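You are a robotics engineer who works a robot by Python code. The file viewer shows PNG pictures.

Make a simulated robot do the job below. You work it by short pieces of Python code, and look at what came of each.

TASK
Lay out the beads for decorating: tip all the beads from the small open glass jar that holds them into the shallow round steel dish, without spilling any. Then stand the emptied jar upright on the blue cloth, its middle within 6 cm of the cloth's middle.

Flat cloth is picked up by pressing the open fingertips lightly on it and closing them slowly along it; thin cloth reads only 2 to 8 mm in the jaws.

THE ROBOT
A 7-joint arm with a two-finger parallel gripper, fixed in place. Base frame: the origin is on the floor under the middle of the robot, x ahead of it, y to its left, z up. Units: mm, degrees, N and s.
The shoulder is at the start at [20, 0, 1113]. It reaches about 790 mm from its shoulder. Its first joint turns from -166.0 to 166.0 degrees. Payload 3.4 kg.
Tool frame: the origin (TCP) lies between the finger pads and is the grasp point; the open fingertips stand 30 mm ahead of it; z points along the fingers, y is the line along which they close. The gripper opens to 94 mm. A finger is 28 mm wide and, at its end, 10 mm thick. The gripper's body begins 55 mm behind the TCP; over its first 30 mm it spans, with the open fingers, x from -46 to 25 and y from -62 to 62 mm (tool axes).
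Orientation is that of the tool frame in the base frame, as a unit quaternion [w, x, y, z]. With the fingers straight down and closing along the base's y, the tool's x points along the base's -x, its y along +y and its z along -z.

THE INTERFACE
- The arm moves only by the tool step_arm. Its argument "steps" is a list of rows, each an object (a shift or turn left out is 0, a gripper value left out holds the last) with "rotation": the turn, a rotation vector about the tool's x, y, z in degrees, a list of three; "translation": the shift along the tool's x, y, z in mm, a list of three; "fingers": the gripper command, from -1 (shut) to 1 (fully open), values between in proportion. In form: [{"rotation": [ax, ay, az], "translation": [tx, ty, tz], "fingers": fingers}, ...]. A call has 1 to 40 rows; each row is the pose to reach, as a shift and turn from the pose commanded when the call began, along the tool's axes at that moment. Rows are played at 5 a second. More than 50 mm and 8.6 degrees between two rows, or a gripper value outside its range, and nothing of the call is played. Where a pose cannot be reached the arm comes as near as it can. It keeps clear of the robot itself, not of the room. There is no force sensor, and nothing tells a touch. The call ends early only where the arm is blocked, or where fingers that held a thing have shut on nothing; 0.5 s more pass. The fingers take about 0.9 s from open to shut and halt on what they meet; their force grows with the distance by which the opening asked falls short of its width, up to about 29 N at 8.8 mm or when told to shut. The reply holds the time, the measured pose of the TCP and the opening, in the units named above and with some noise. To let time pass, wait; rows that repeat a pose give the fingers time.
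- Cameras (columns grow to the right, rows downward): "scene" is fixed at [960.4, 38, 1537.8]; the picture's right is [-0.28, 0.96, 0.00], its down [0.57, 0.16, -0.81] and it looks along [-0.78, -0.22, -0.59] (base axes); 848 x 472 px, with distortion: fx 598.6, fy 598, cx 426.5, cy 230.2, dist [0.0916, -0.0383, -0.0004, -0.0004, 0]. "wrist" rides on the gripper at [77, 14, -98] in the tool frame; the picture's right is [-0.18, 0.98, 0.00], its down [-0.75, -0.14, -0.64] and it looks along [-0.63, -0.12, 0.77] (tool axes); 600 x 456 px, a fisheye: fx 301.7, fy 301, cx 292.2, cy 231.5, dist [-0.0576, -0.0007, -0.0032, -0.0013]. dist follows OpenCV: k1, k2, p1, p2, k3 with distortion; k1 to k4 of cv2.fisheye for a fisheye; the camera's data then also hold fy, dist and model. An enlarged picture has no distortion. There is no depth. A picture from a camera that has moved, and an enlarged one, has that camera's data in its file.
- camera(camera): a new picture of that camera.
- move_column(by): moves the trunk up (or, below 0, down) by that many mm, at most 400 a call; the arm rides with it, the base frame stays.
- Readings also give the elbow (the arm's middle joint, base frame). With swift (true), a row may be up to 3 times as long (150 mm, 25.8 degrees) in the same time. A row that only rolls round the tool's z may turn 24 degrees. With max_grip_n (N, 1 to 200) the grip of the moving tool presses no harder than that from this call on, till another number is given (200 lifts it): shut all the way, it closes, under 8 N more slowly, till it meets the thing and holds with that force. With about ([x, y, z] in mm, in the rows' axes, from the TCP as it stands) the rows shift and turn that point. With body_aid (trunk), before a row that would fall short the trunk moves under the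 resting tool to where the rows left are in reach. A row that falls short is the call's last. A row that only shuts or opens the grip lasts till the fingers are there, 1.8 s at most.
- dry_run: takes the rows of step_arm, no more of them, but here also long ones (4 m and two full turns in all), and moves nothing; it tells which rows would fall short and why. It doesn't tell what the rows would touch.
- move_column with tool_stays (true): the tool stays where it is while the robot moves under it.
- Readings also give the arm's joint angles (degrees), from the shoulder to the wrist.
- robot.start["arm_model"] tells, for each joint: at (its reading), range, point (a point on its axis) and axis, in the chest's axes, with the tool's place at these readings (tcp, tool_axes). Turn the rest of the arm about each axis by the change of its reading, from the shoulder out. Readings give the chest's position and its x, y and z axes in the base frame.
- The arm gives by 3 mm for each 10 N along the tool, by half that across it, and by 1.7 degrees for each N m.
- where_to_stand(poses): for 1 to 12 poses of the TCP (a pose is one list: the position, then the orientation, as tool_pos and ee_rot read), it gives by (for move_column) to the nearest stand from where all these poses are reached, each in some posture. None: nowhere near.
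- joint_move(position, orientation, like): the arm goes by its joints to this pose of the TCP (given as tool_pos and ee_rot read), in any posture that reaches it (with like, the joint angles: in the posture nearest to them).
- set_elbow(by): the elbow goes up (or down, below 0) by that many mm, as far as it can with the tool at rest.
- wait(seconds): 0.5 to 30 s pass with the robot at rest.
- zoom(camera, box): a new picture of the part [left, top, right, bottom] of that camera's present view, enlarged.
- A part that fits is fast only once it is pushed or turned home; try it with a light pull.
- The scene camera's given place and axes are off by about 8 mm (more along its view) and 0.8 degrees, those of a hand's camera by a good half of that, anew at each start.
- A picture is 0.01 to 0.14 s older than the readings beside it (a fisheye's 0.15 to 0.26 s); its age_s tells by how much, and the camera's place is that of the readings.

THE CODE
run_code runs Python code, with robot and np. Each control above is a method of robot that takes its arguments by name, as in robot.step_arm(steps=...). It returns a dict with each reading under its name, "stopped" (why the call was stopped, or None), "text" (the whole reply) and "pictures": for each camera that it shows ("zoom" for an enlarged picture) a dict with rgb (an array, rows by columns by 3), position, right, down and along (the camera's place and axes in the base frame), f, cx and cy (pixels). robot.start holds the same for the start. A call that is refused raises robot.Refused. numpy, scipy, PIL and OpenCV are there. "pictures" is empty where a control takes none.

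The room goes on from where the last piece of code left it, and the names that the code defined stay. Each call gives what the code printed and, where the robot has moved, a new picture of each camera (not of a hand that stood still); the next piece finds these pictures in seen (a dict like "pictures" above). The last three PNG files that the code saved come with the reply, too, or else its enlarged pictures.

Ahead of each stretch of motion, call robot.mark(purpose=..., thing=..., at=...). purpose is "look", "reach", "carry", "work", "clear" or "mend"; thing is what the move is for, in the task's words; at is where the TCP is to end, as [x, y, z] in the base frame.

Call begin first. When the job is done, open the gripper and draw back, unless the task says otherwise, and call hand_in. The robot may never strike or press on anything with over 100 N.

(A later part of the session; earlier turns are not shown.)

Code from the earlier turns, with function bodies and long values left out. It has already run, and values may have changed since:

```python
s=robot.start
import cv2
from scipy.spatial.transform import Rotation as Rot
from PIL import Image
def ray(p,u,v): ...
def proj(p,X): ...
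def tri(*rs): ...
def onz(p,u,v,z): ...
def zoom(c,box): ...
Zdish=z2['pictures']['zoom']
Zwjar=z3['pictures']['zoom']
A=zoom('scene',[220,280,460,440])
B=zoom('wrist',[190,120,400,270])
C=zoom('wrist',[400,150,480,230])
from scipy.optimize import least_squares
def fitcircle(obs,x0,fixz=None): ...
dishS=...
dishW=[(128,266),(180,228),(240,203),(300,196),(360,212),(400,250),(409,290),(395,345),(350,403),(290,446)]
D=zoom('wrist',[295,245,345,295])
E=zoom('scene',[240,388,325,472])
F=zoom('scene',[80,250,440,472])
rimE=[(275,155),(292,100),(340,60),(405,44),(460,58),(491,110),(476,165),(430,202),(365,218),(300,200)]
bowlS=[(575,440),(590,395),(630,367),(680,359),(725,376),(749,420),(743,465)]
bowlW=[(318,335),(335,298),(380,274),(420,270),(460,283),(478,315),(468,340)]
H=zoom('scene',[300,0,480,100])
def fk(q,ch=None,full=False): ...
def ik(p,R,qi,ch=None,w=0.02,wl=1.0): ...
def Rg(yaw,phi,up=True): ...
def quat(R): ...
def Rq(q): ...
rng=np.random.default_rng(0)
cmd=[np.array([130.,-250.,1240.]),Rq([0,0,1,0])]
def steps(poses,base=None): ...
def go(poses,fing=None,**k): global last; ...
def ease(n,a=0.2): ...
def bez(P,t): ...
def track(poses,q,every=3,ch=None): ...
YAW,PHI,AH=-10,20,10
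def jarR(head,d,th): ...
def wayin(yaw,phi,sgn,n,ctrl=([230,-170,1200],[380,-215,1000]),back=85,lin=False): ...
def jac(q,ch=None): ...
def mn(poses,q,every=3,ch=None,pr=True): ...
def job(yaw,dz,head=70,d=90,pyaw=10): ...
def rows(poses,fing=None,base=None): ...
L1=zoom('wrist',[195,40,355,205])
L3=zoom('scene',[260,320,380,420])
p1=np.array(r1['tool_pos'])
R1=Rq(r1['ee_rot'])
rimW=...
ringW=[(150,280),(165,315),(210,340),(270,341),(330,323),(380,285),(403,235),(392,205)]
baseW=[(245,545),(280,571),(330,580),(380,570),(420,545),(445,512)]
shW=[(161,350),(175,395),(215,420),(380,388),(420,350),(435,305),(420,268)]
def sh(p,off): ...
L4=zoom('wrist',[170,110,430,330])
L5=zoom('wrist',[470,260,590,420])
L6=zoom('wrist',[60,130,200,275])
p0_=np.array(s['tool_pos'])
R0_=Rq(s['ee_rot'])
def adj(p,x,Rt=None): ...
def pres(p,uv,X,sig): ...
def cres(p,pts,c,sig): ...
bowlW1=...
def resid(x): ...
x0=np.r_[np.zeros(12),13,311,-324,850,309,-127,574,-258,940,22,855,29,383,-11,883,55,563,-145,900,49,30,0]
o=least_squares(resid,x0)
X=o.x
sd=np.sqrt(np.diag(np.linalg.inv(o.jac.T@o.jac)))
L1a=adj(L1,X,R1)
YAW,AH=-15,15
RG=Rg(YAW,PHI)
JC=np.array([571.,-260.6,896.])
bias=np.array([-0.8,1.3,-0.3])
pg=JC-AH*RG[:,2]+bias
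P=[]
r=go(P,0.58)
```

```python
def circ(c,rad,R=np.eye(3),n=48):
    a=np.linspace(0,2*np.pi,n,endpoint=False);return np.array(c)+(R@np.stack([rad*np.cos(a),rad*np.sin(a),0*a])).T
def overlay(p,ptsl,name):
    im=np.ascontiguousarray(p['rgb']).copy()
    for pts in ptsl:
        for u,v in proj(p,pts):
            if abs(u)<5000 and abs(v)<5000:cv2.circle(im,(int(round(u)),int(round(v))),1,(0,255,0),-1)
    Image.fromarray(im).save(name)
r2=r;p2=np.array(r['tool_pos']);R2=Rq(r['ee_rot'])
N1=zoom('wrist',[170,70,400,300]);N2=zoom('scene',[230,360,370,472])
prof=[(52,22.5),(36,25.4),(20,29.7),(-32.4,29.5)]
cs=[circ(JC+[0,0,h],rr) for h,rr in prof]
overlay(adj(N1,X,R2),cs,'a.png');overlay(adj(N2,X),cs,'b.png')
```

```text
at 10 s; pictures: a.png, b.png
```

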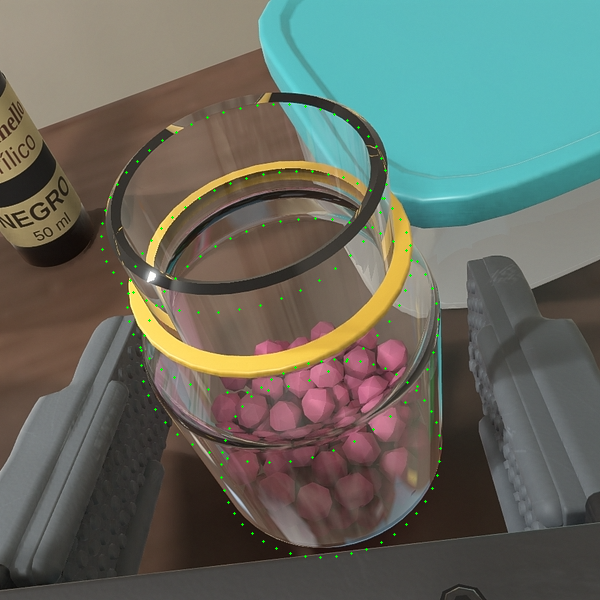

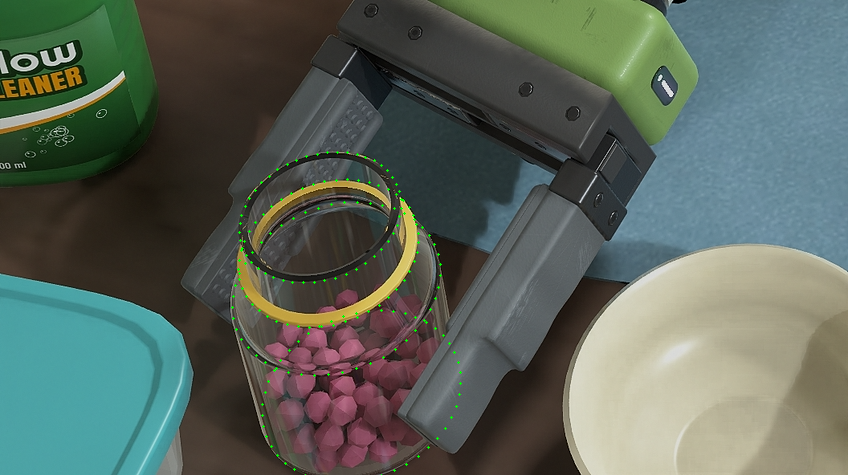

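```python
r=go([(cmd[0],cmd[1])],-1)
r3=r;p3=np.array(r['tool_pos']);R3=Rq(r['ee_rot'])
DC=np.array([379.3,-6.7]);ZR=889.5;RD=55.6;ZT=860.
# jar frame (origin grasp point, z up) in tool frame
JT=np.array([0,0,AH+0.8]);JR=Rg(0,PHI).T
jprof=[(52,22.5),(48,22.5),(44,22.5),(40,22.5),(37,25.5),(34,25.5),(30,25),(26,27.5)]+[(h,29.8) for h in range(22,-37,-3)]
jarpts=np.vstack([circ([0,0,h],rr) for h,rr in jprof])@JR.T+JT
def boxpts(x,y,z,st=4):
    g=np.stack(np.meshgrid(*[np.linspace(a,b,max(2,int((b-a)/st)+1)) for a,b in (x,y,z)]),-1).reshape(-1,3);return g
handp=np.vstack([boxpts((-14,14),(29,41),(0,30)),boxpts((-14,14),(-41,-29),(0,30)),boxpts((-16,16),(29,48),(-55,0)),boxpts((-16,16),(-48,-29),(-55,0)),boxpts((-25,25),(-62,62),(-100,-55),6),boxpts((-46,-25),(-20,20),(-100,-55),6)]+[circ([0,0,zz],45) for zz in range(-100,-250,-15)])
camp=boxpts((55,106),(-6,40),(-128,-80),6)
def clr(pts,p,R):
    w=pts@R.T+p;rr=np.hypot(*(w[:,:2]-DC).T)
    return np.hypot(rr-RD,np.maximum(0,w[:,2]-ZR)).min(),w[:,2].min()-ZT
HEAD,DD=70,90
def pourpose(th,zl,s_,head=HEAD,d=DD):
    R,T,dv=jarR(head,d,th);lip=np.r_[DC,zl]+s_*dv
    c=lip-T@(np.array([0,0,52.])+22.5*dv);return c-R@JT,R
for th in range(50,171,10):
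    s_=np.interp(th,[50,100,130,170],[-22,-20,-12,-12])
    for zl in np.arange(878,990,1.):
        p,R=pourpose(th,zl,s_);c=[clr(q,p,R) for q in (jarpts,handp,camp)]
        if np.min(c)>=6:break
    print(th,s_.round(0),zl,np.round(c).tolist(),p.round(0))
N1=zoom('wrist',[170,70,400,300])
def jarcs(p,R):return [circ([0,0,h],rr)@JR.T@R.T+R@JT+p for h,rr in prof]
overlay(adj(N1,X,R3),jarcs(p3,R3),'a.png')
```

```text
time: 11.3
tool_pos: [556.0, -257.4, 900.4]
ee_rot: [0.074, 0.813, -0.107, 0.568]
width: 61.3
joint angles: [34.1, 67.5, -2.9, 98.4, -32.7, -50.9, 149.1]
elbow: [274.5, -174.9, 1202.3]
joints allow a turn about the tool's z of: [100.0, -360.0]
trunk travel left (down, up): [-233.0, 153.0]
chest position: [1.6, -0.8, 1112.7]
chest axes: [[1.0, 0.0, -0.0018], [0.0, 1.0, 0.0003], [0.0018, -0.0003, 1.0]]
err [-0.6 -1.7 -0.4] [0.1 0.1 0.1]
50 -22.0 935.0 [[6.0, 14.0], [12.0, 30.0], [133.0, 163.0]] [374. -88. 933.]
60 -22.0 925.0 [[7.0, 15.0], [10.0, 30.0], [128.0, 157.0]] [374. -87. 933.]
70 -21.0 917.0 [[7.0, 20.0], [12.0, 33.0], [122.0, 150.0]] [374. -84. 935.]
80 -21.0 909.0 [[6.0, 27.0], [13.0, 33.0], [103.0, 133.0]] [374. -80. 937.]
90 -20.0 903.0 [[6.0, 36.0], [15.0, 34.0], [85.0, 114.0]] [374. -74. 939.]
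100 -20.0 897.0 [[6.0, 35.0], [16.0, 36.0], [66.0, 93.0]] [374. -66. 941.]
110 -17.0 890.0 [[6.0, 30.0], [14.0, 37.0], [50.0, 69.0]] [374. -55. 940.]
120 -15.0 882.0 [[7.0, 22.0], [11.0, 36.0], [38.0, 43.0]] [374. -43. 937.]
130 -12.0 878.0 [[12.0, 18.0], [11.0, 40.0], [33.0, 21.0]] [374. -31. 936.]
140 -12.0 882.0 [[21.0, 22.0], [21.0, 50.0], [32.0, 6.0]] [374. -21. 941.]
150 -12.0 901.0 [[39.0, 41.0], [45.0, 70.0], [33.0, 7.0]] [374. -10. 960.]
160 -12.0 919.0 [[49.0, 59.0], [58.0, 66.0], [30.0, 7.0]] [374.  -0. 975.]
170 -12.0 942.0 [[64.0, 82.0], [66.0, 47.0], [20.0, 6.0]] [374.   9. 994.]
at 11 s; pictures: scene, wrist, a.png
```

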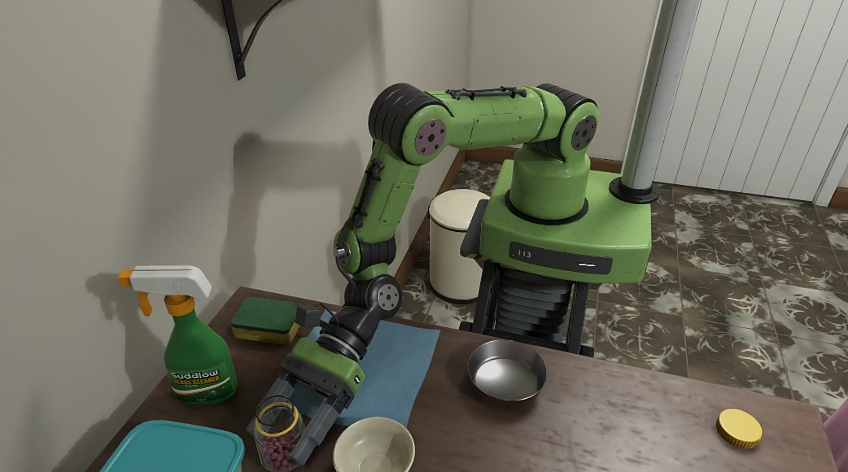

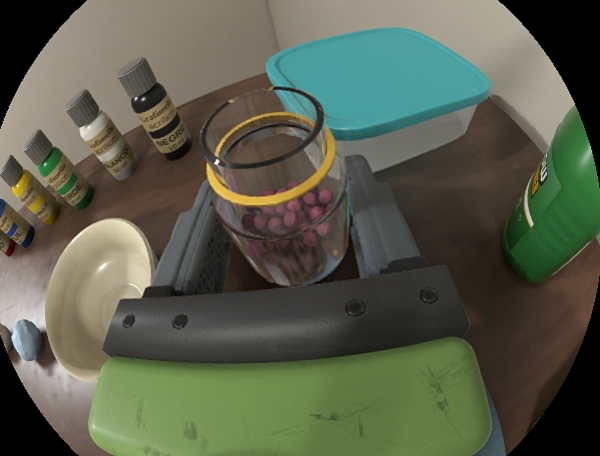

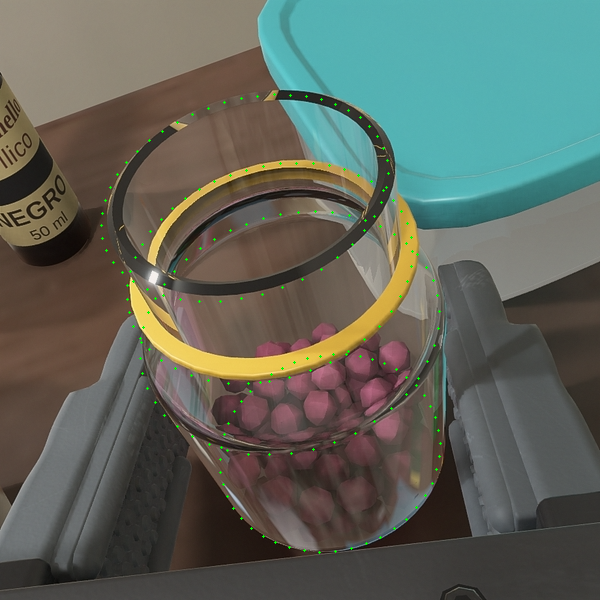

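```python
pe,Re=pourpose(55,936,-22);ce=pe+Re@JT;cs_=cmd[0]+cmd[1]@JT
def sm(x): x=np.clip(x,0,1);return x*x*(3-2*x)
carry=[]
for t in ease(28,0.25):
    hd=YAW+(HEAD-YAW)*(0.5*sm((t-0.2)/0.8)+0.5*np.clip((t-.2)/.8,0,1)**1.4);th=55*np.clip((t-0.4)/0.6,0,1)**1.7
    R,T,dv=jarR(hd,hd+DD-HEAD,th)
    c=bez([cs_,cs_+[-8,2,85],[440,-225,985],[385,-125,965],ce],t)
    carry.append((c-R@JT,R))
print(steps(carry))
allp=np.vstack([jarpts,handp,camp])
def bowlclr(p,R):
    w=allp@R.T+p;rr=np.hypot(w[:,0]-561.7,w[:,1]+140.7);return np.hypot(np.maximum(0,rr-50),np.maximum(0,w[:,2]-900)).min()
print([round(bowlclr(*q)) for q in carry]);print([np.round(clr(allp,*q)).tolist() for q in carry])
Q=mn(carry,r3['joint angles'])
ths=[55,60,70,80,90,100,110,120,130,140,150,160];zls=[936,929,919,911,905,899,893,888,886,888,902,920]
pour=[pourpose(th,np.interp(th,ths,zls),np.interp(th,[50,100,130,170],[-22,-20,-12,-12])) for th in (70,90,110,130,145,160)]
_=mn(pour,Q[-1],1)
print(robot.dry_run(steps=rows(carry+pour))['text'])
```

```text
(np.float64(15.677790953848145), np.float64(8.20574733605008))
[11, 12, 14, 16, 19, 25, 33, 33, 35, 37, 40, 44, 47, 51, 57, 63, 70, 78, 85, 90, 92, 93, 95, 96, 97, 98, 98, 98]
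[[121.0, 2.0], [122.0, 5.0], [125.0, 10.0], [129.0, 18.0], [132.0, 26.0], [135.0, 35.0], [134.0, 45.0], [132.0, 53.0], [130.0, 60.0], [129.0, 66.0], [129.0, 70.0], [126.0, 72.0], [123.0, 74.0], [122.0, 73.0], [116.0, 71.0], [103.0, 69.0], [90.0, 65.0], [78.0, 60.0], [67.0, 55.0], [58.0, 49.0], [49.0, 43.0], [39.0, 37.0], [31.0, 32.0], [24.0, 27.0], [18.0, 24.0], [15.0, 22.0], [12.0, 21.0], [12.0, 20.0]]
0 [ 34.  68.  -3.  98. -32. -51. 149.] e0.0 tcp [ 556. -256.  902.] elb [ 277. -175. 1203.] wr [ 370. -206.  972.]
3 [ 34.  65.  -3. 100. -32. -50. 149.] e0.0 tcp [ 553. -255.  918.] elb [ 273. -172. 1219.] wr [ 367. -205.  988.]
6 [ 35.  60.  -4. 107. -36. -51. 146.] e0.0 tcp [ 535. -249.  945.] elb [ 261. -169. 1247.] wr [ 349. -199. 1015.]
9 [ 40.  57.  -6. 117. -54. -48. 127.] e0.0 tcp [ 500. -234.  966.] elb [ 239. -186. 1262.] wr [ 311. -200. 1036.]
12 [ 49.  57.  -7. 121. -70. -31. 105.] e0.0 tcp [ 460. -212.  975.] elb [ 207. -219. 1262.] wr [ 269. -224. 1047.]
15 [ 50.  53. -11. 121. -70.  -9.  99.] e0.0 tcp [ 423. -184.  975.] elb [ 191. -216. 1282.] wr [ 253. -248. 1070.]
18 [ 44.  47. -15. 119. -63.   8.  93.] e0.0 tcp [ 396. -150.  968.] elb [ 199. -186. 1308.] wr [ 269. -245. 1098.]
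21 [ 31.  41. -19. 122. -50.  13.  82.] e0.0 tcp [ 380. -115.  955.] elb [ 215. -132. 1336.] wr [ 295. -202. 1121.]
24 [ 20.  37. -21. 127. -38.   9.  76.] e0.0 tcp [375. -94. 944.] elb [ 222.  -86. 1351.] wr [ 307. -153. 1128.]
27 [ 16.  36. -21. 128. -34.   6.  74.] e0.0 tcp [374. -88. 939.] elb [ 224.  -70. 1355.] wr [ 308. -134. 1128.]
0 [  1.  33. -22. 133. -17.  -3.  80.] e0.0 tcp [374. -84. 937.] elb [ 223.  -18. 1366.] wr [ 308.  -80. 1131.]
1 [-20.  35. -23. 136.   8.  -7.  96.] e0.0 tcp [374. -74. 941.] elb [ 223.   61. 1358.] wr [ 308.   -4. 1123.]
2 [-39.  46. -23. 134.  28.  -1. 112.] e0.0 tcp [374. -55. 943.] elb [ 225.  149. 1316.] wr [ 308.   72. 1089.]
3 [-52.  60. -23. 126.  41.  14. 118.] e0.0 tcp [374. -31. 944.] elb [ 213.  223. 1248.] wr [ 308.  139. 1038.]
4 [-58.  70. -24. 119.  49.  25. 115.] e0.0 tcp [374. -16. 954.] elb [ 197.  260. 1195.] wr [ 308.  173. 1001.]
5 [-64.  79. -28. 113.  57.  34. 107.] e0.0 tcp [374.  -0. 976.] elb [ 177.  282. 1145.] wr [308. 194. 972.]
every row is in reach
at 11 s; pictures: scene, wrist
```

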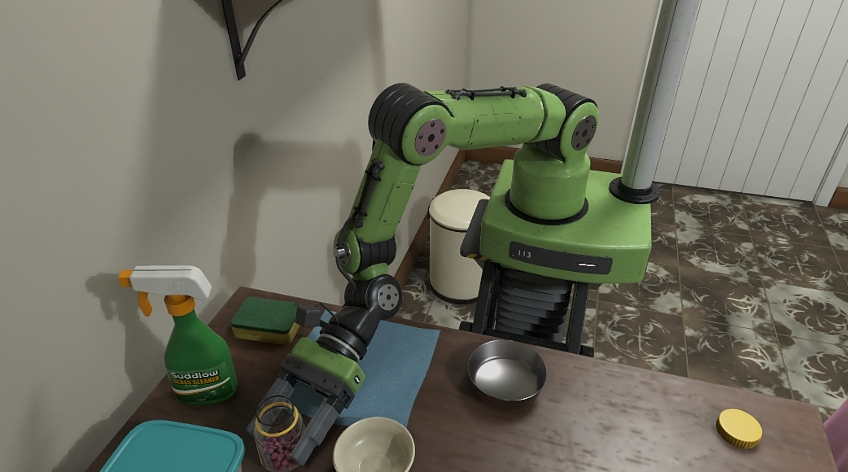

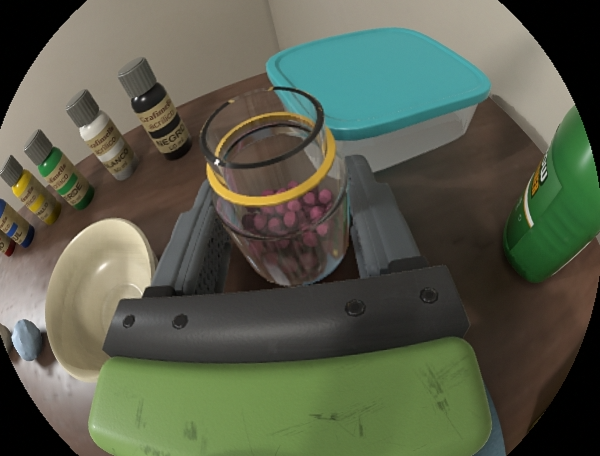

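```python
robot.mark(purpose='carry',thing='small open glass jar with the beads',at=pe.round(0).tolist())
r=go(carry)
r4=r;p4=np.array(r['tool_pos']);R4=Rq(r['ee_rot'])
```

```text
time: 17.3
tool_pos: [373.1, -88.5, 939.5]
ee_rot: [0.017, 0.746, 0.635, 0.2]
width: 61.4
joint angles: [20.2, 34.9, -14.7, 128.9, -29.9, 6.2, 73.8]
elbow: [216.7, -80.6, 1358.1]
joints allow a turn about the tool's z of: [90.0, -240.0]
trunk travel left (down, up): [-233.0, 153.0]
chest position: [2.1, -0.4, 1112.3]
chest axes: [[1.0, 0.0, -0.0014], [0.0, 1.0, -0.0001], [0.0014, 0.0001, 1.0]]
err [-1.1 -0.7  0.4] [0.1 0.  0.2]
at 17 s; pictures: scene, wrist
```

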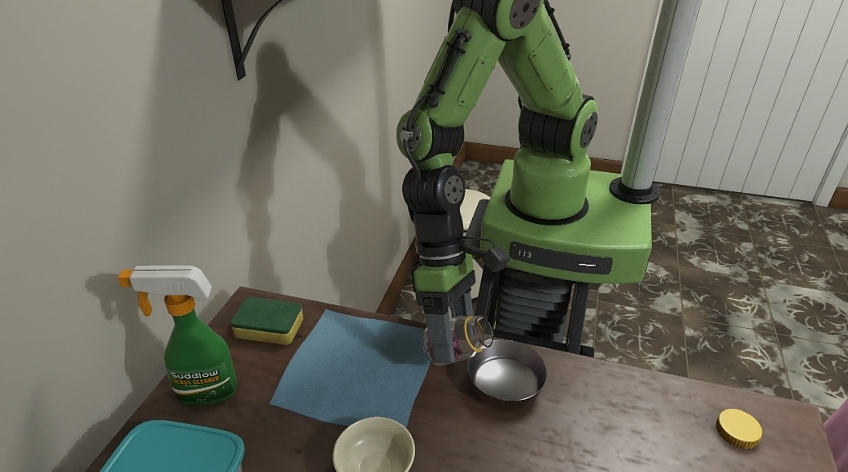

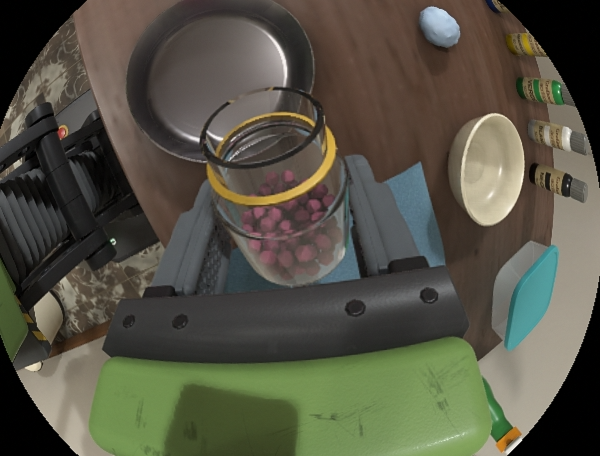

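```python
O1=zoom('wrist',[110,0,350,200]);O2=zoom('scene',[400,230,580,410]);O3=zoom('scene',[430,220,530,300])
dishc=[circ(np.r_[DC,ZR],RD),np.array([np.r_[DC,ZT]])]
overlay(adj(O1,X,R4),jarcs(p4,R4)+dishc,'a.png');overlay(adj(O2,X),jarcs(p4,R4)+dishc,'b.png')
grid=np.array([[x,18,zz] for x in range(50,121,10) for zz in range(-140,-69,10)])
overlay(adj(O3,X),[grid@R4.T+p4],'c.png')
print(proj(adj(O3,X),np.array([[50,18,-70],[120,18,-70],[120,18,-140]])@R4.T+p4).round(0))
```

```text
[[395. 406.]
 [695. 416.]
 [663. 104.]]
at 17 s; pictures: a.png, b.png, c.png
```

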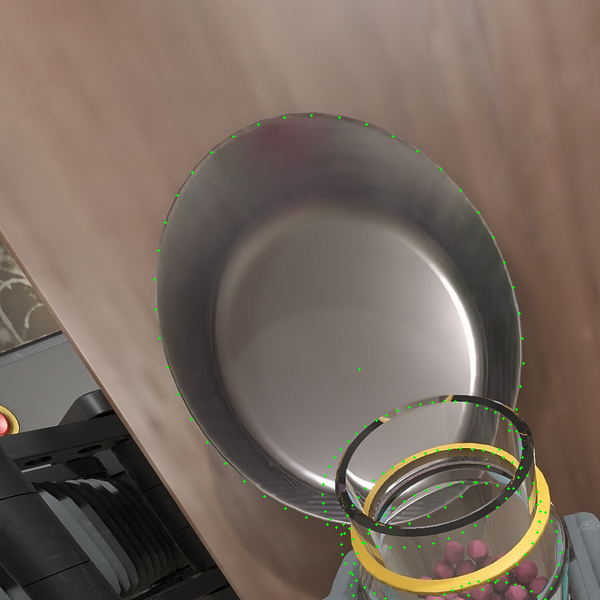

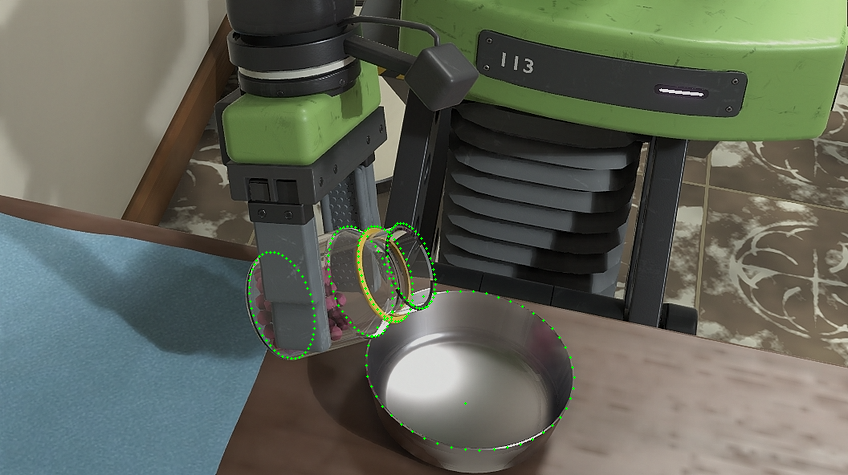

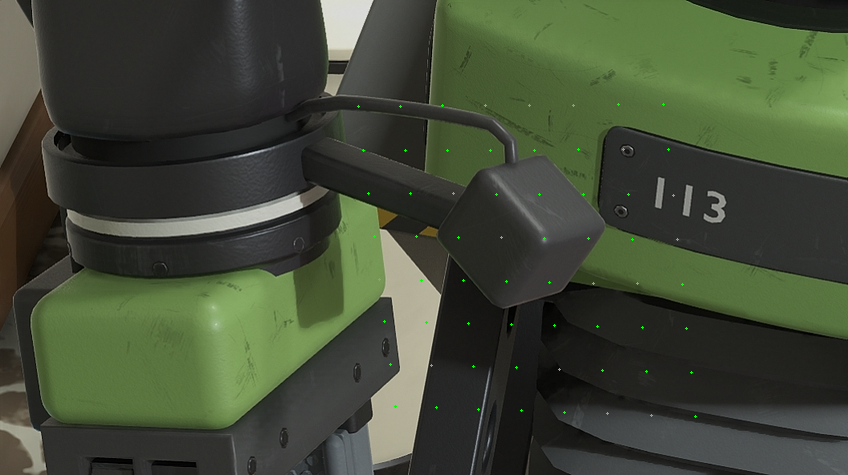

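```python
u=rng.normal(size=(400,3));u/=np.linalg.norm(u,axis=1)[:,None]
camp=np.vstack([np.array([85,18,-111])+22*u,boxpts((45,88),(12,24),(-145,-130))])
for th in range(120,171,5):
    s_=np.interp(th,[50,100,130,170],[-22,-20,-12,-12])
    for zl in np.arange(878,990,1.):
        p,R=pourpose(th,zl,s_);c=[clr(q,p,R) for q in (jarpts,handp,camp)]
        if np.min(c)>=7:break
    print(th,zl,np.round(c).tolist())
ths=[55,60,70,80,90,100,110,120,130,140,150,160];zls=[936,928,917,909,903,897.5,892,889,888,888,896,915]
def pp(th):
    p,R=pourpose(th,np.interp(th,ths,zls),np.interp(th,[50,100,130,170],[-22,-20,-12,-12]));return p+[0.5,0.5,0],R
tt=np.r_[57,60,63,66,69,71.5,np.linspace(73.5,108,34)]
P=[pp(t) for t in tt];print(steps(P),min(min(clr(np.vstack([jarpts,handp,camp]),*q)) for q in P))
robot.mark(purpose='work',thing='beads from the jar into the steel dish',at=pp(148)[0].round(0).tolist())
r=go(P)
O2=zoom('scene',[420,290,600,430]);O1=zoom('wrist',[130,30,430,300])
```

```text
120 883.0 [[8.0, 23.0], [12.0, 37.0], [53.0, 64.0]]
125 878.0 [[8.0, 18.0], [9.0, 36.0], [47.0, 48.0]]
130 878.0 [[12.0, 18.0], [11.0, 40.0], [46.0, 37.0]]
135 878.0 [[15.0, 18.0], [14.0, 43.0], [44.0, 26.0]]
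140 878.0 [[19.0, 18.0], [17.0, 46.0], [44.0, 14.0]]
145 883.0 [[25.0, 23.0], [24.0, 54.0], [45.0, 8.0]]
150 894.0 [[35.0, 34.0], [38.0, 63.0], [45.0, 7.0]]
155 906.0 [[41.0, 46.0], [50.0, 65.0], [44.0, 7.0]]
160 918.0 [[48.0, 58.0], [57.0, 65.0], [42.0, 8.0]]
165 929.0 [[55.0, 69.0], [63.0, 55.0], [39.0, 8.0]]
170 940.0 [[62.0, 80.0], [65.0, 45.0], [35.0, 8.0]]
(np.float64(1.786493158176231), np.float64(3.0000000000000058)) 5.8844595422809345
time: 26.5
tool_pos: [374.3, -58.2, 941.9]
ee_rot: [0.35, 0.661, 0.656, -0.102]
width: 59.1
joint angles: [-32.3, 42.8, -15.7, 134.5, 31.7, -2.2, 111.3]
elbow: [232.0, 120.7, 1328.6]
joints allow a turn about the tool's z of: [60.0, -280.0]
trunk travel left (down, up): [-233.0, 153.0]
chest position: [0.4, 1.4, 1112.7]
chest axes: [[1.0, 0.0, -0.0015], [0.0, 1.0, -0.0011], [0.0015, 0.0011, 1.0]]
err [-0.4 -1.1 -0.3] [ 0.1 -0.2  0. ]
at 26 s; pictures: scene, wrist, 074_zoom.png, 075_zoom.png
```

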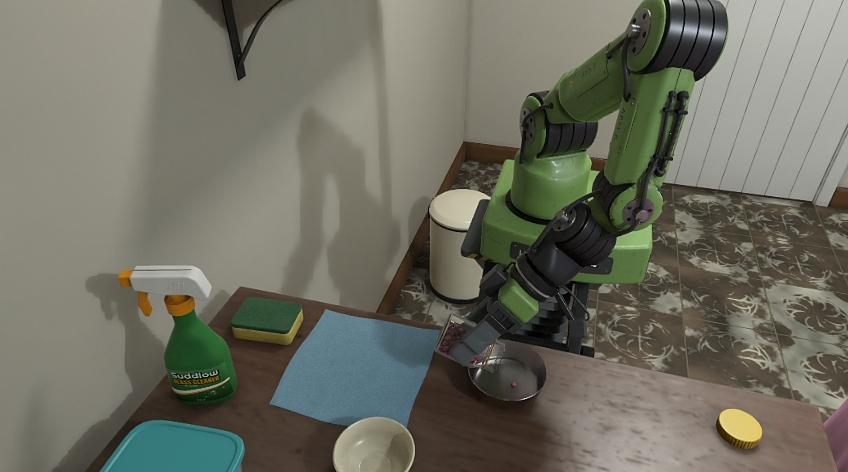

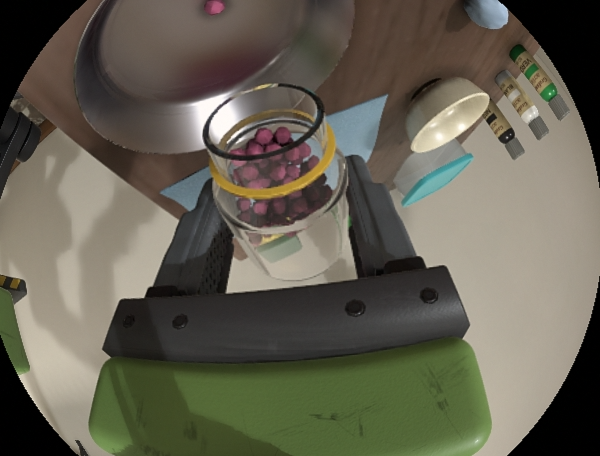

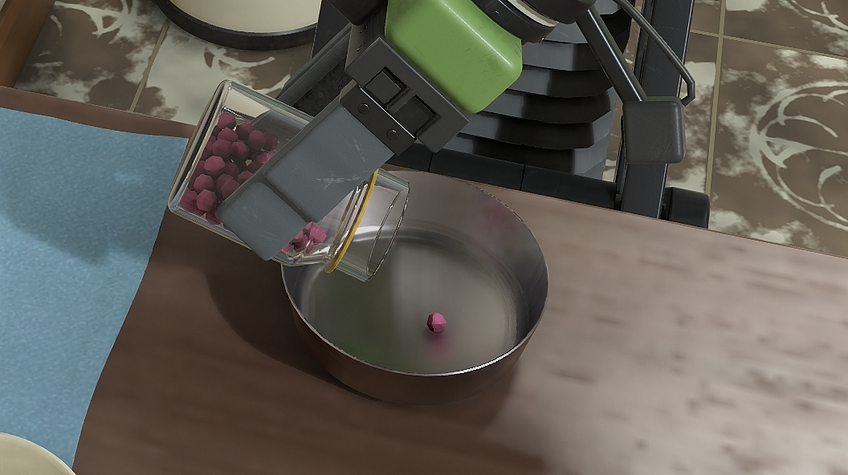

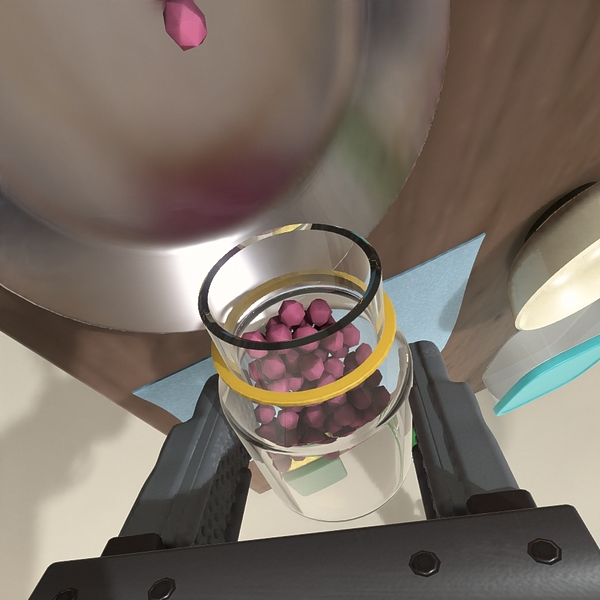

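```python
r5=r;p5=np.array(r['tool_pos']);R5=Rq(r['ee_rot'])
N1=zoom('wrist',[170,70,400,300]);O2=zoom('scene',[425,305,555,405])
overlay(adj(N1,X,R5),jarcs(p5,R5)+dishc,'a.png');overlay(adj(O2,X),jarcs(p5,R5)+dishc,'b.png')
```

```text
at 26 s; pictures: a.png, b.png
```

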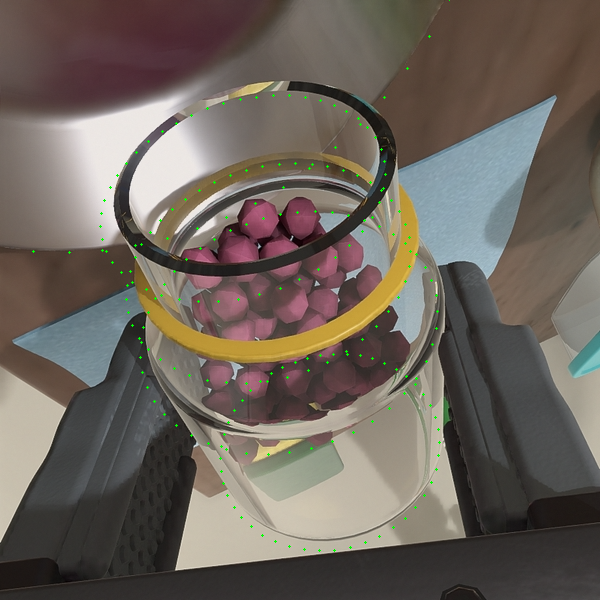

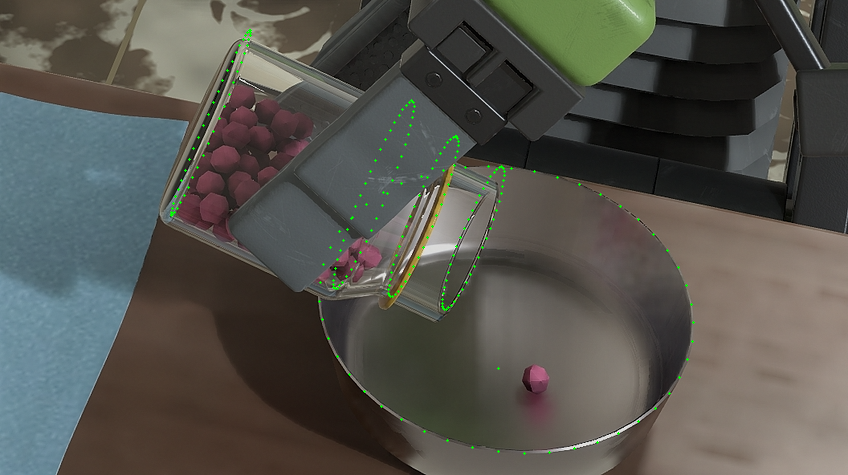

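```python
JT=np.array([0,0.8,19.0])
jarpts=np.vstack([circ([0,0,h],rr) for h,rr in jprof])@JR.T+JT
ths=[100,110,120,130,140,150,160,170];zls=[896,891,887,887,889,896,915,937]
tt=np.linspace(108.7,136,40)
P=[pp(t) for t in tt];print(steps(P),min(min(clr(np.vstack([jarpts,handp,camp]),*q)) for q in P))
r=go(P)
p6=np.array(r['tool_pos']);R6=Rq(r['ee_rot'])
N1=zoom('wrist',[130,20,430,300]);O2=zoom('scene',[440,295,610,415])
overlay(adj(N1,X,R6),jarcs(p6,R6),'a.png');overlay(adj(O2,X),[],'b.png')
```

```text
(np.float64(3.3452351142714956), np.float64(0.7000000000000418)) 7.087389595873259
time: 34.9
tool_pos: [373.2, -22.2, 949.2]
ee_rot: [0.499, 0.557, 0.61, -0.26]
width: 58.7
joint angles: [-50.7, 61.9, -16.4, 123.5, 51.2, 18.3, 117.3]
elbow: [218.3, 227.1, 1233.8]
joints allow a turn about the tool's z of: [50.0, -290.0]
trunk travel left (down, up): [-233.0, 153.0]
chest position: [1.0, 1.8, 1112.3]
chest axes: [[1.0, 0.0, -0.0014], [0.0, 1.0, -0.0016], [0.0014, 0.0016, 1.0]]
err [ 0.3 -0.4  1.2] [-0.  -0.1 -0.2]
at 35 s; pictures: scene, wrist, a.png, b.png
```

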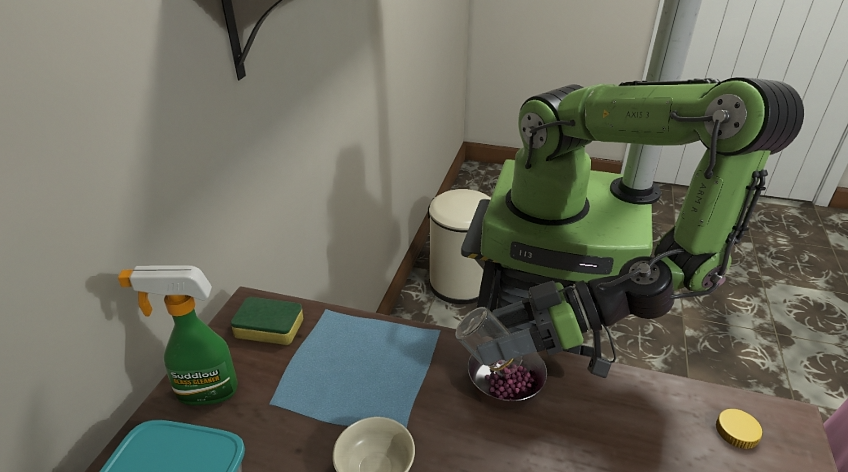

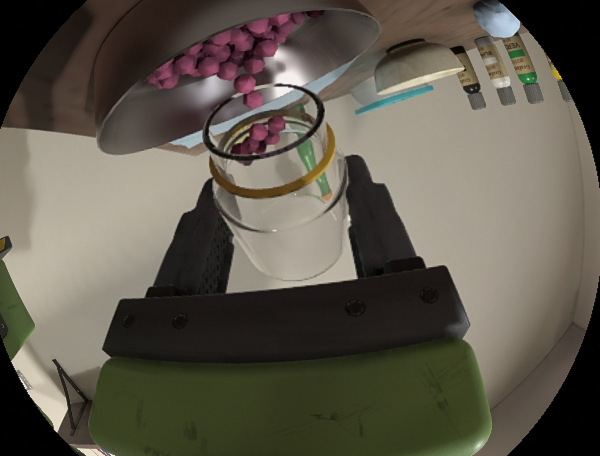

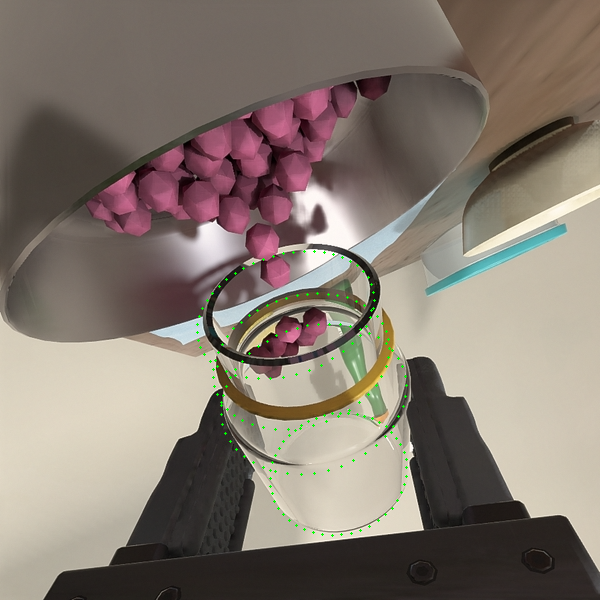

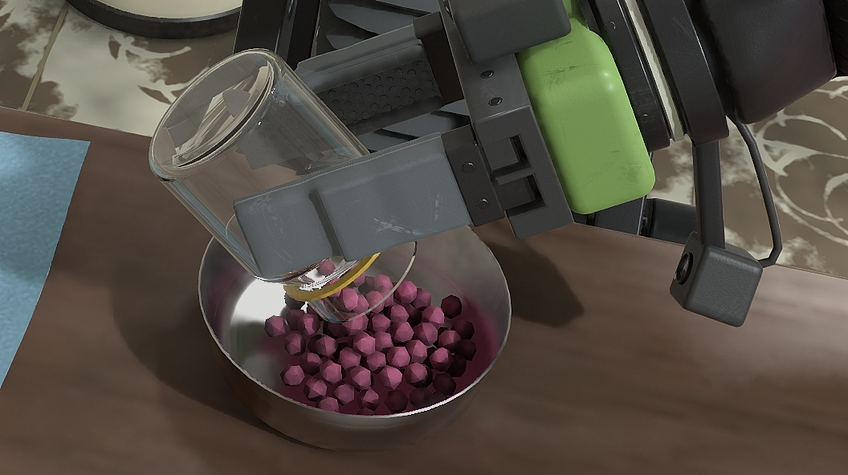

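```python
ths=[130,136,144,150,155,160,170];zls=[887,888.2,890,897,907,918,940]
def pp(th):
    p,R=pourpose(th,np.interp(th,ths,zls),np.interp(th,[136,150,170],[-12,-16,-14]));return p+[0.5,0.5,0],R
tt=136+(154-136)*ease(18,0.15)
P=[pp(t) for t in tt];print(steps(P),min(min(clr(np.vstack([jarpts,handp,camp]),*q)) for q in P))
d=robot.dry_run(steps=rows(P))['text'];print(d)
if d.startswith('every'):
    robot.mark(purpose='work',thing='beads from the jar into the steel dish',at=P[-1][0].round(0).tolist())
    r=go(P)
    p7=np.array(r['tool_pos']);R7=Rq(r['ee_rot'])
    N1=zoom('wrist',[150,50,400,300]);O2=zoom('scene',[440,280,620,415])
```

```text
(np.float64(2.4720554715602754), np.float64(1.1739130434782925)) 8.836412370097719
every row is in reach
time: 40.2
tool_pos: [372.8, -7.7, 962.0]
ee_rot: [0.58, 0.471, 0.564, -0.351]
width: 58.7
joint angles: [-58.4, 74.2, -20.8, 115.4, 59.7, 29.5, 110.7]
elbow: [196.3, 262.8, 1171.7]
joints allow a turn about the tool's z of: [60.0, -290.0]
trunk travel left (down, up): [-233.0, 153.0]
chest position: [0.9, 2.0, 1112.6]
chest axes: [[1.0, 0.0, -0.0013], [0.0, 1.0, -0.0018], [0.0013, 0.0018, 1.0]]
err [-0.1 -1.  -1. ] [ 0.  -0.   0.1]
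at 40 s; pictures: scene, wrist, 085_zoom.png, 086_zoom.png
```

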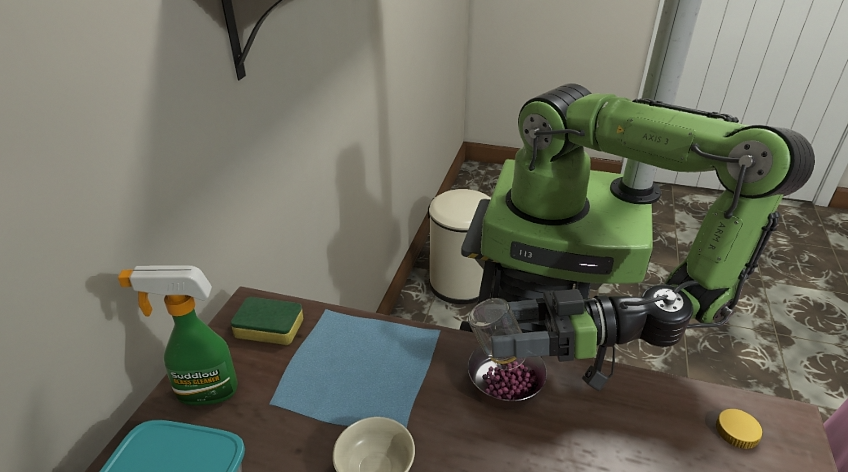

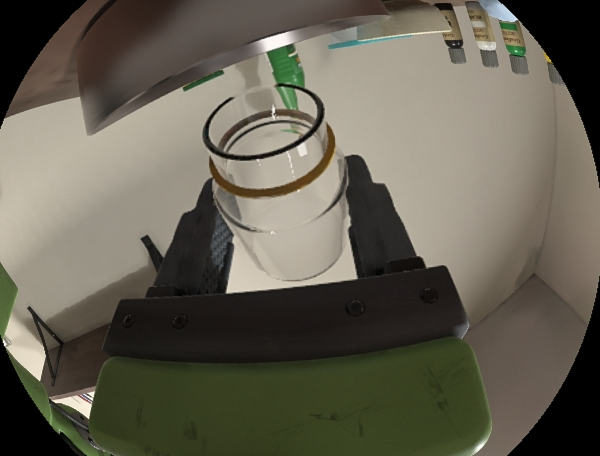

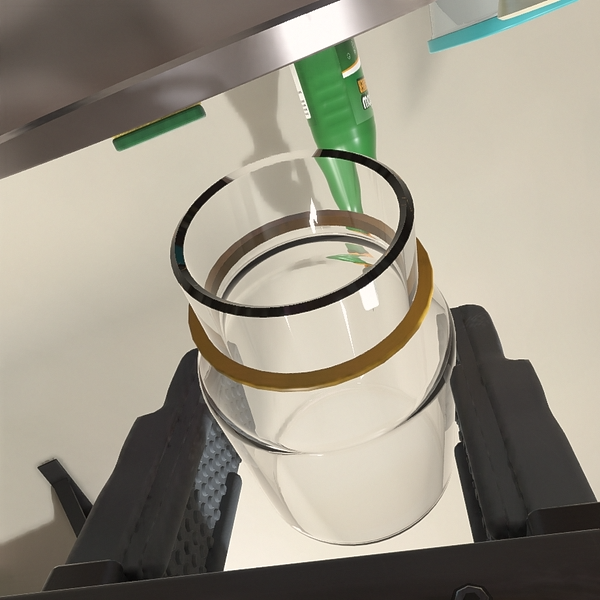

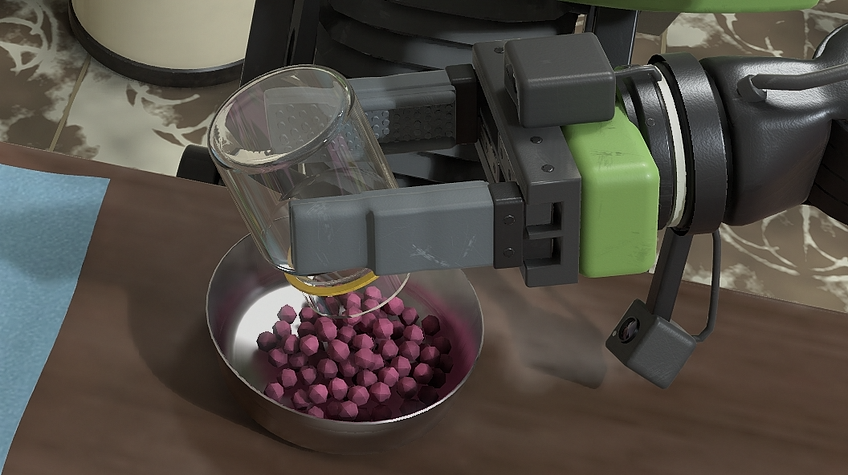

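```python
N2=zoom('wrist',[170,70,400,300])
def totool(p,pt,Rt):
    p=adj(p,X,Rt);p['position']=Rt.T@(p['position']-pt)
    for k in('right','down','along'):p[k]=Rt.T@p[k]
    return p
def injar(p,c,Rj):
    p=dict(p);p['position']=Rj.T@(p['position']-c)
    for k in('right','down','along'):p[k]=Rj.T@p[k]
    return p
def fitjar(pc,rim,ring,base):
    def res(x):
        Rj=JR@Rot.from_rotvec(np.radians([x[3],x[4],0])).as_matrix();q=injar(pc,x[:3],Rj)
        return np.r_[cres(q,rim,np.array([0,0,52,22.5]),.3),cres(q,ring,np.array([0,0,36,25.4]),.6),cres(q,base,np.array([0,0,-32.4,29.3]),.5)]
    o=least_squares(res,np.r_[JT,0,0]);return o.x.round(1),np.sqrt(np.mean(o.fun**2)).round(2)
pc=totool(N2,p7,R7)
f0=fitjar(pc,[(112,215),(130,165),(175,122),(230,97),(290,90),(350,105),(388,140),(396,180),(370,232),(310,275),(230,295),(160,286),(125,258)],[(130,300),(160,355),(240,378),(330,358),(395,305),(418,245)],[(215,495),(260,536),(320,552),(380,541),(420,510),(440,465)])
f1=fitjar(totool(N1,p7,R7),[(169,258),(185,215),(225,178),(270,157),(325,149),(375,161),(406,187),(415,220),(393,263),(340,300),(275,318),(215,311),(180,288)],[(188,325),(215,370),(285,390),(360,372),(415,328),(434,275)],[(265,495),(300,528),(355,545),(405,536),(438,510),(453,470)])
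print(f0,f1)
CC=np.array([406.5,-220.3]);PY=0
c0=cmd[0]+cmd[1]@JT;cend=np.r_[CC,896+1.2+14]
back=[]
for t in ease(36,0.17):
    th=154*(1-np.clip(t/0.88,0,1))**1.25
    hd=HEAD+(PY-HEAD)*sm((t-0.35)/0.65)
    R,T,dv=jarR(hd,hd+DD-HEAD,th)
    c=bez([c0,c0+[0,-25,35],[380,-110,985],[406,-220,985],cend],t)
    back.append((c-R@JT,R))
allp=np.vstack([jarpts,handp,camp])
print(steps(back),min(bowlclr(*q) for q in back));print([np.round(clr(allp,*q)).tolist() for q in back])
Q=mn(back,r['joint angles'])
print(robot.dry_run(steps=rows(back+[(back[-1][0]-[0,0,15],back[-1][1]),(back[-1][0]+[-20,0,110],back[-1][1])]))['text'])
```

```text
(array([-1.1,  0.6, 15. ,  1.4,  1.2]), np.float64(1.29)) (array([-0.4,  1.6, 18. ,  0.4,  1.4]), np.float64(0.98))
(np.float64(10.427619665178113), np.float64(7.523947066434786)) 93.24596438750278
[[41.0, 11.0], [42.0, 16.0], [43.0, 26.0], [46.0, 38.0], [49.0, 55.0], [51.0, 61.0], [54.0, 67.0], [56.0, 73.0], [58.0, 80.0], [60.0, 86.0], [62.0, 90.0], [64.0, 93.0], [66.0, 91.0], [68.0, 88.0], [71.0, 85.0], [74.0, 82.0], [78.0, 80.0], [81.0, 77.0], [85.0, 75.0], [88.0, 73.0], [92.0, 71.0], [94.0, 69.0], [97.0, 67.0], [99.0, 65.0], [101.0, 62.0], [104.0, 59.0], [107.0, 56.0], [110.0, 52.0], [112.0, 48.0], [112.0, 41.0], [112.0, 34.0], [110.0, 28.0], [108.0, 23.0], [107.0, 19.0], [106.0, 17.0], [106.0, 16.0]]
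0 [-58.  74. -21. 115.  60.  30. 110.] e0.0 tcp [373.  -7. 964.] elb [ 198.  265. 1171.] wr [307. 186. 982.]
3 [-56.  65. -20. 120.  55.  25. 112.] e0.0 tcp [373. -12. 972.] elb [ 202.  247. 1219.] wr [ 307.  176. 1020.]
6 [-48.  48. -19. 128.  45.  15. 112.] e0.0 tcp [373. -26. 985.] elb [ 202.  189. 1305.] wr [ 307.  136. 1091.]
9 [-35.  32. -19. 134.  30.   7. 104.] e0.0 tcp [374. -49. 996.] elb [ 187.  104. 1371.] wr [ 308.   66. 1153.]
12 [-15.  22. -22. 133.   6.   6.  89.] e0.0 tcp [ 376.  -76. 1001.] elb [ 170.   28. 1399.] wr [ 310.  -22. 1187.]
15 [  5.  24. -25. 127. -20.  13.  81.] e0.0 tcp [ 379. -107. 1001.] elb [ 176.  -29. 1396.] wr [ 312. -113. 1195.]
18 [ 23.  31. -24. 122. -41.  17.  87.] e0.0 tcp [ 381. -137.  997.] elb [ 190.  -88. 1374.] wr [ 301. -189. 1178.]
21 [ 38.  39. -22. 121. -56.  12.  95.] e0.0 tcp [ 383. -166.  988.] elb [ 191. -148. 1345.] wr [ 269. -239. 1142.]
24 [ 49.  48. -19. 125. -68.  -1.  95.] e0.0 tcp [ 384. -190.  975.] elb [ 182. -202. 1307.] wr [ 229. -254. 1093.]
27 [ 57.  59. -13. 130. -79. -15.  86.] e0.0 tcp [ 386. -207.  957.] elb [ 172. -251. 1250.] wr [ 201. -242. 1039.]
30 [ 61.  67.  -8. 132. -84. -26.  78.] e0.0 tcp [ 388. -217.  936.] elb [ 167. -272. 1207.] wr [ 195. -224. 1006.]
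33 [ 62.  71.  -6. 131. -84. -29.  76.] e0.0 tcp [ 389. -219.  921.] elb [ 165. -279. 1188.] wr [ 196. -220.  991.]
35 [ 62.  71.  -5. 131. -84. -29.  75.] e0.0 tcp [ 389. -220.  918.] elb [ 165. -280. 1185.] wr [ 196. -219.  988.]
every row is in reach
at 40 s; pictures: scene, wrist, 088_zoom.png
```

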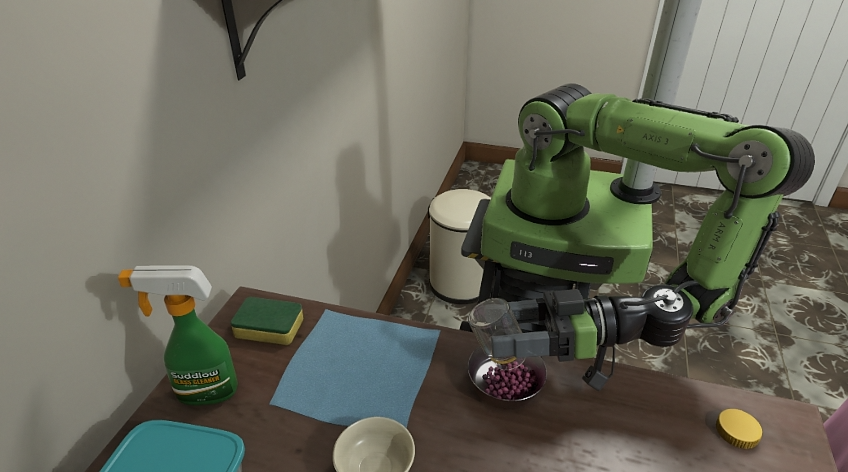

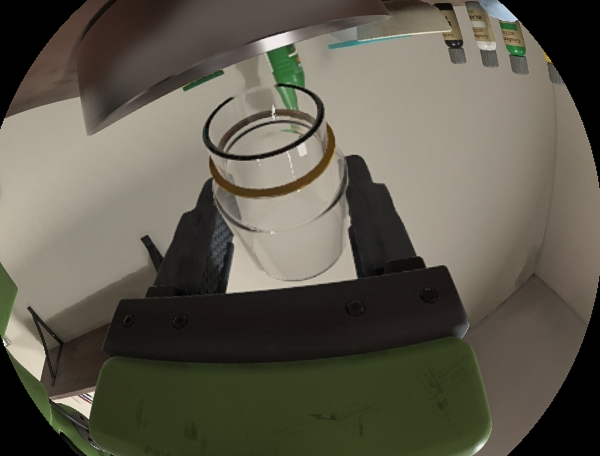

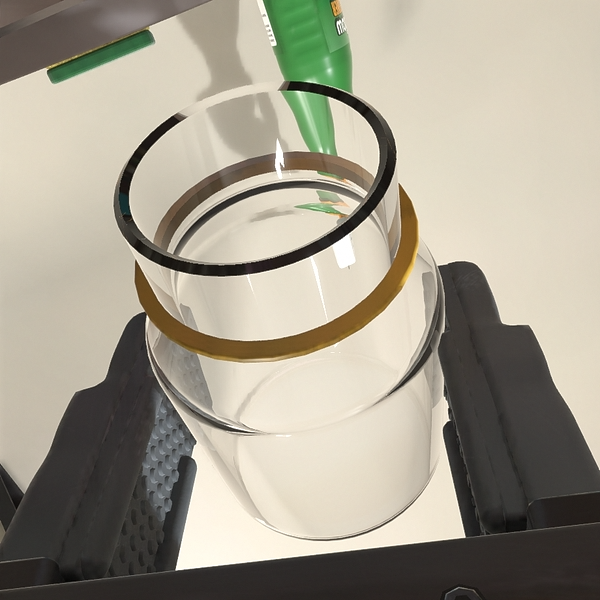

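```python
def mkback(PY,cend,n=36):
    b=[]
    for t in ease(n,0.17):
        th=154*(1-np.clip(t/0.88,0,1))**1.25
        hd=HEAD+(PY-HEAD)*sm((t-0.35)/0.62)
        R,T,dv=jarR(hd,hd+DD-HEAD,th)
        c=bez([c0,c0+[0,-25,35],[380,-110,985],[cend[0],cend[1],985],cend],t)
        b.append((c-R@JT,R))
    return b
for PY in (-15,0,15,30,45):
    b=mkback(PY,np.array([412,-220,905.]));Q=mn(b,r['joint angles'],pr=False)
    q,e=ik(*b[-1],Q[-1],w=0.01)
    print(PY,Q[-1].round(0),Q[:,4].min().round(0),q.round(0),fk(q,full=True)[2][[3,4,5]].round(0).tolist(),robot.dry_run(steps=rows(b))['text'])
```

```text
-15 [ 72.  84.  19. 139. -84. -52.  51.] -84.0 [ 85.  90.  36. 138. -60. -54.  55.] [[70.0, -318.0, 1087.0], [147.0, -197.0, 965.0], [209.0, -165.0, 982.0]] every row is in reach
0 [ 61.  72.  -5. 129. -84. -30.  76.] -84.0 [ 77.  74.  17. 129. -61. -29.  76.] [[104.0, -307.0, 1172.0], [140.0, -253.0, 995.0], [201.0, -219.0, 981.0]] every row is in reach
15 [ 61.  70. -10. 116. -80. -11.  88.] -80.0 [ 74.  70.  10. 117. -61.  -8.  85.] [[113.0, -300.0, 1191.0], [146.0, -300.0, 1005.0], [208.0, -274.0, 981.0]] every row is in reach
30 [ 63.  72.  -8.  99. -79.   7.  97.] -79.0 [ 74.  72.  11. 102. -61.  13.  93.] [[116.0, -301.0, 1182.0], [164.0, -344.0, 1005.0], [229.0, -325.0, 981.0]] every row is in reach
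45 [ 65.  78.  -1.  77. -80.  26. 109.] -81.0 [ 74.  78.  17.  83. -61.  35. 100.] [[117.0, -306.0, 1151.0], [193.0, -380.0, 995.0], [263.0, -368.0, 981.0]] every row is in reach
at 40 s; pictures: scene, wrist
```

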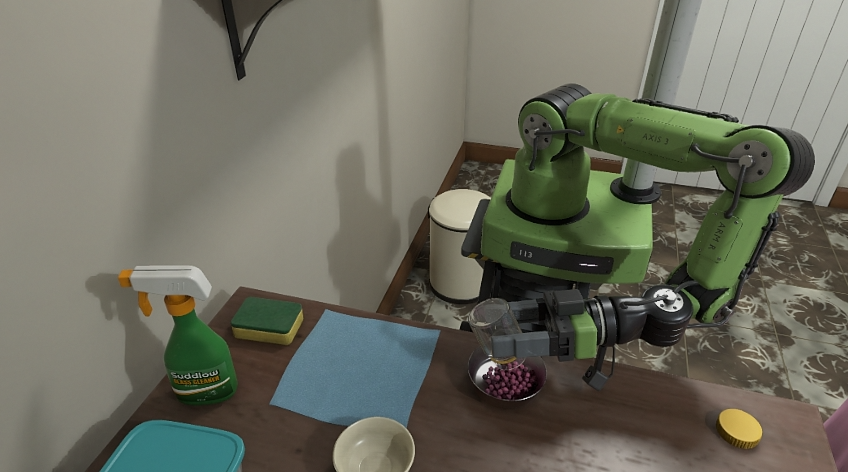

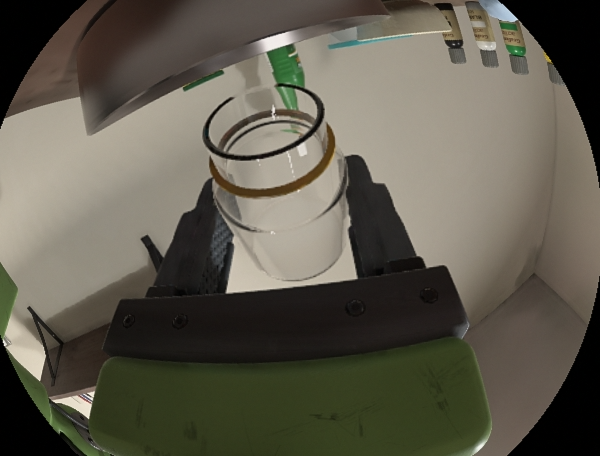

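```python
PY=18;cend=np.array([408.,-219.,908-19*np.sin(np.radians(PHI))])
back=mkback(PY,cend);print(steps(back),min(bowlclr(*q) for q in back),[round(clr(allp,*q)[1]) for q in back])
d=robot.dry_run(steps=rows(back))['text'];print(d)
if d.startswith('every'):
    robot.mark(purpose='carry',thing='emptied jar to the blue cloth',at=(back[-1][0]-[0,0,6]).round(0).tolist())
    r=go(back)
    p8=np.array(r['tool_pos']);R8=Rq(r['ee_rot'])
    O2=zoom('scene',[260,290,460,430]);O3=zoom('scene',[440,320,580,420])
```

```text
(np.float64(10.5054674787098), np.float64(7.068041853472543)) 91.09106002859956 [11, 16, 26, 38, 55, 61, 67, 73, 80, 86, 90, 93, 91, 88, 85, 82, 79, 77, 74, 72, 69, 67, 65, 62, 59, 56, 52, 48, 42, 35, 27, 20, 14, 10, 7, 7]
every row is in reach
time: 48.5
tool_pos: [389.7, -224.3, 908.5]
ee_rot: [-0.09, 0.81, 0.126, 0.566]
width: 58.8
joint angles: [70.4, 69.9, 3.3, 114.9, -67.1, -4.7, 86.7]
elbow: [128.0, -297.3, 1190.7]
joints allow a turn about the tool's z of: [90.0, -260.0]
trunk travel left (down, up): [-233.0, 153.0]
chest position: [0.3, -1.1, 1111.8]
chest axes: [[1.0, 0.0, -0.0009], [0.0, 1.0, 0.0008], [0.0009, -0.0008, 1.0]]
err [-1.1 -0.5  0.5] [ 0.1  0.1 -0.2]
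at 48 s; pictures: scene, wrist, 099_zoom.png, 100_zoom.png
```

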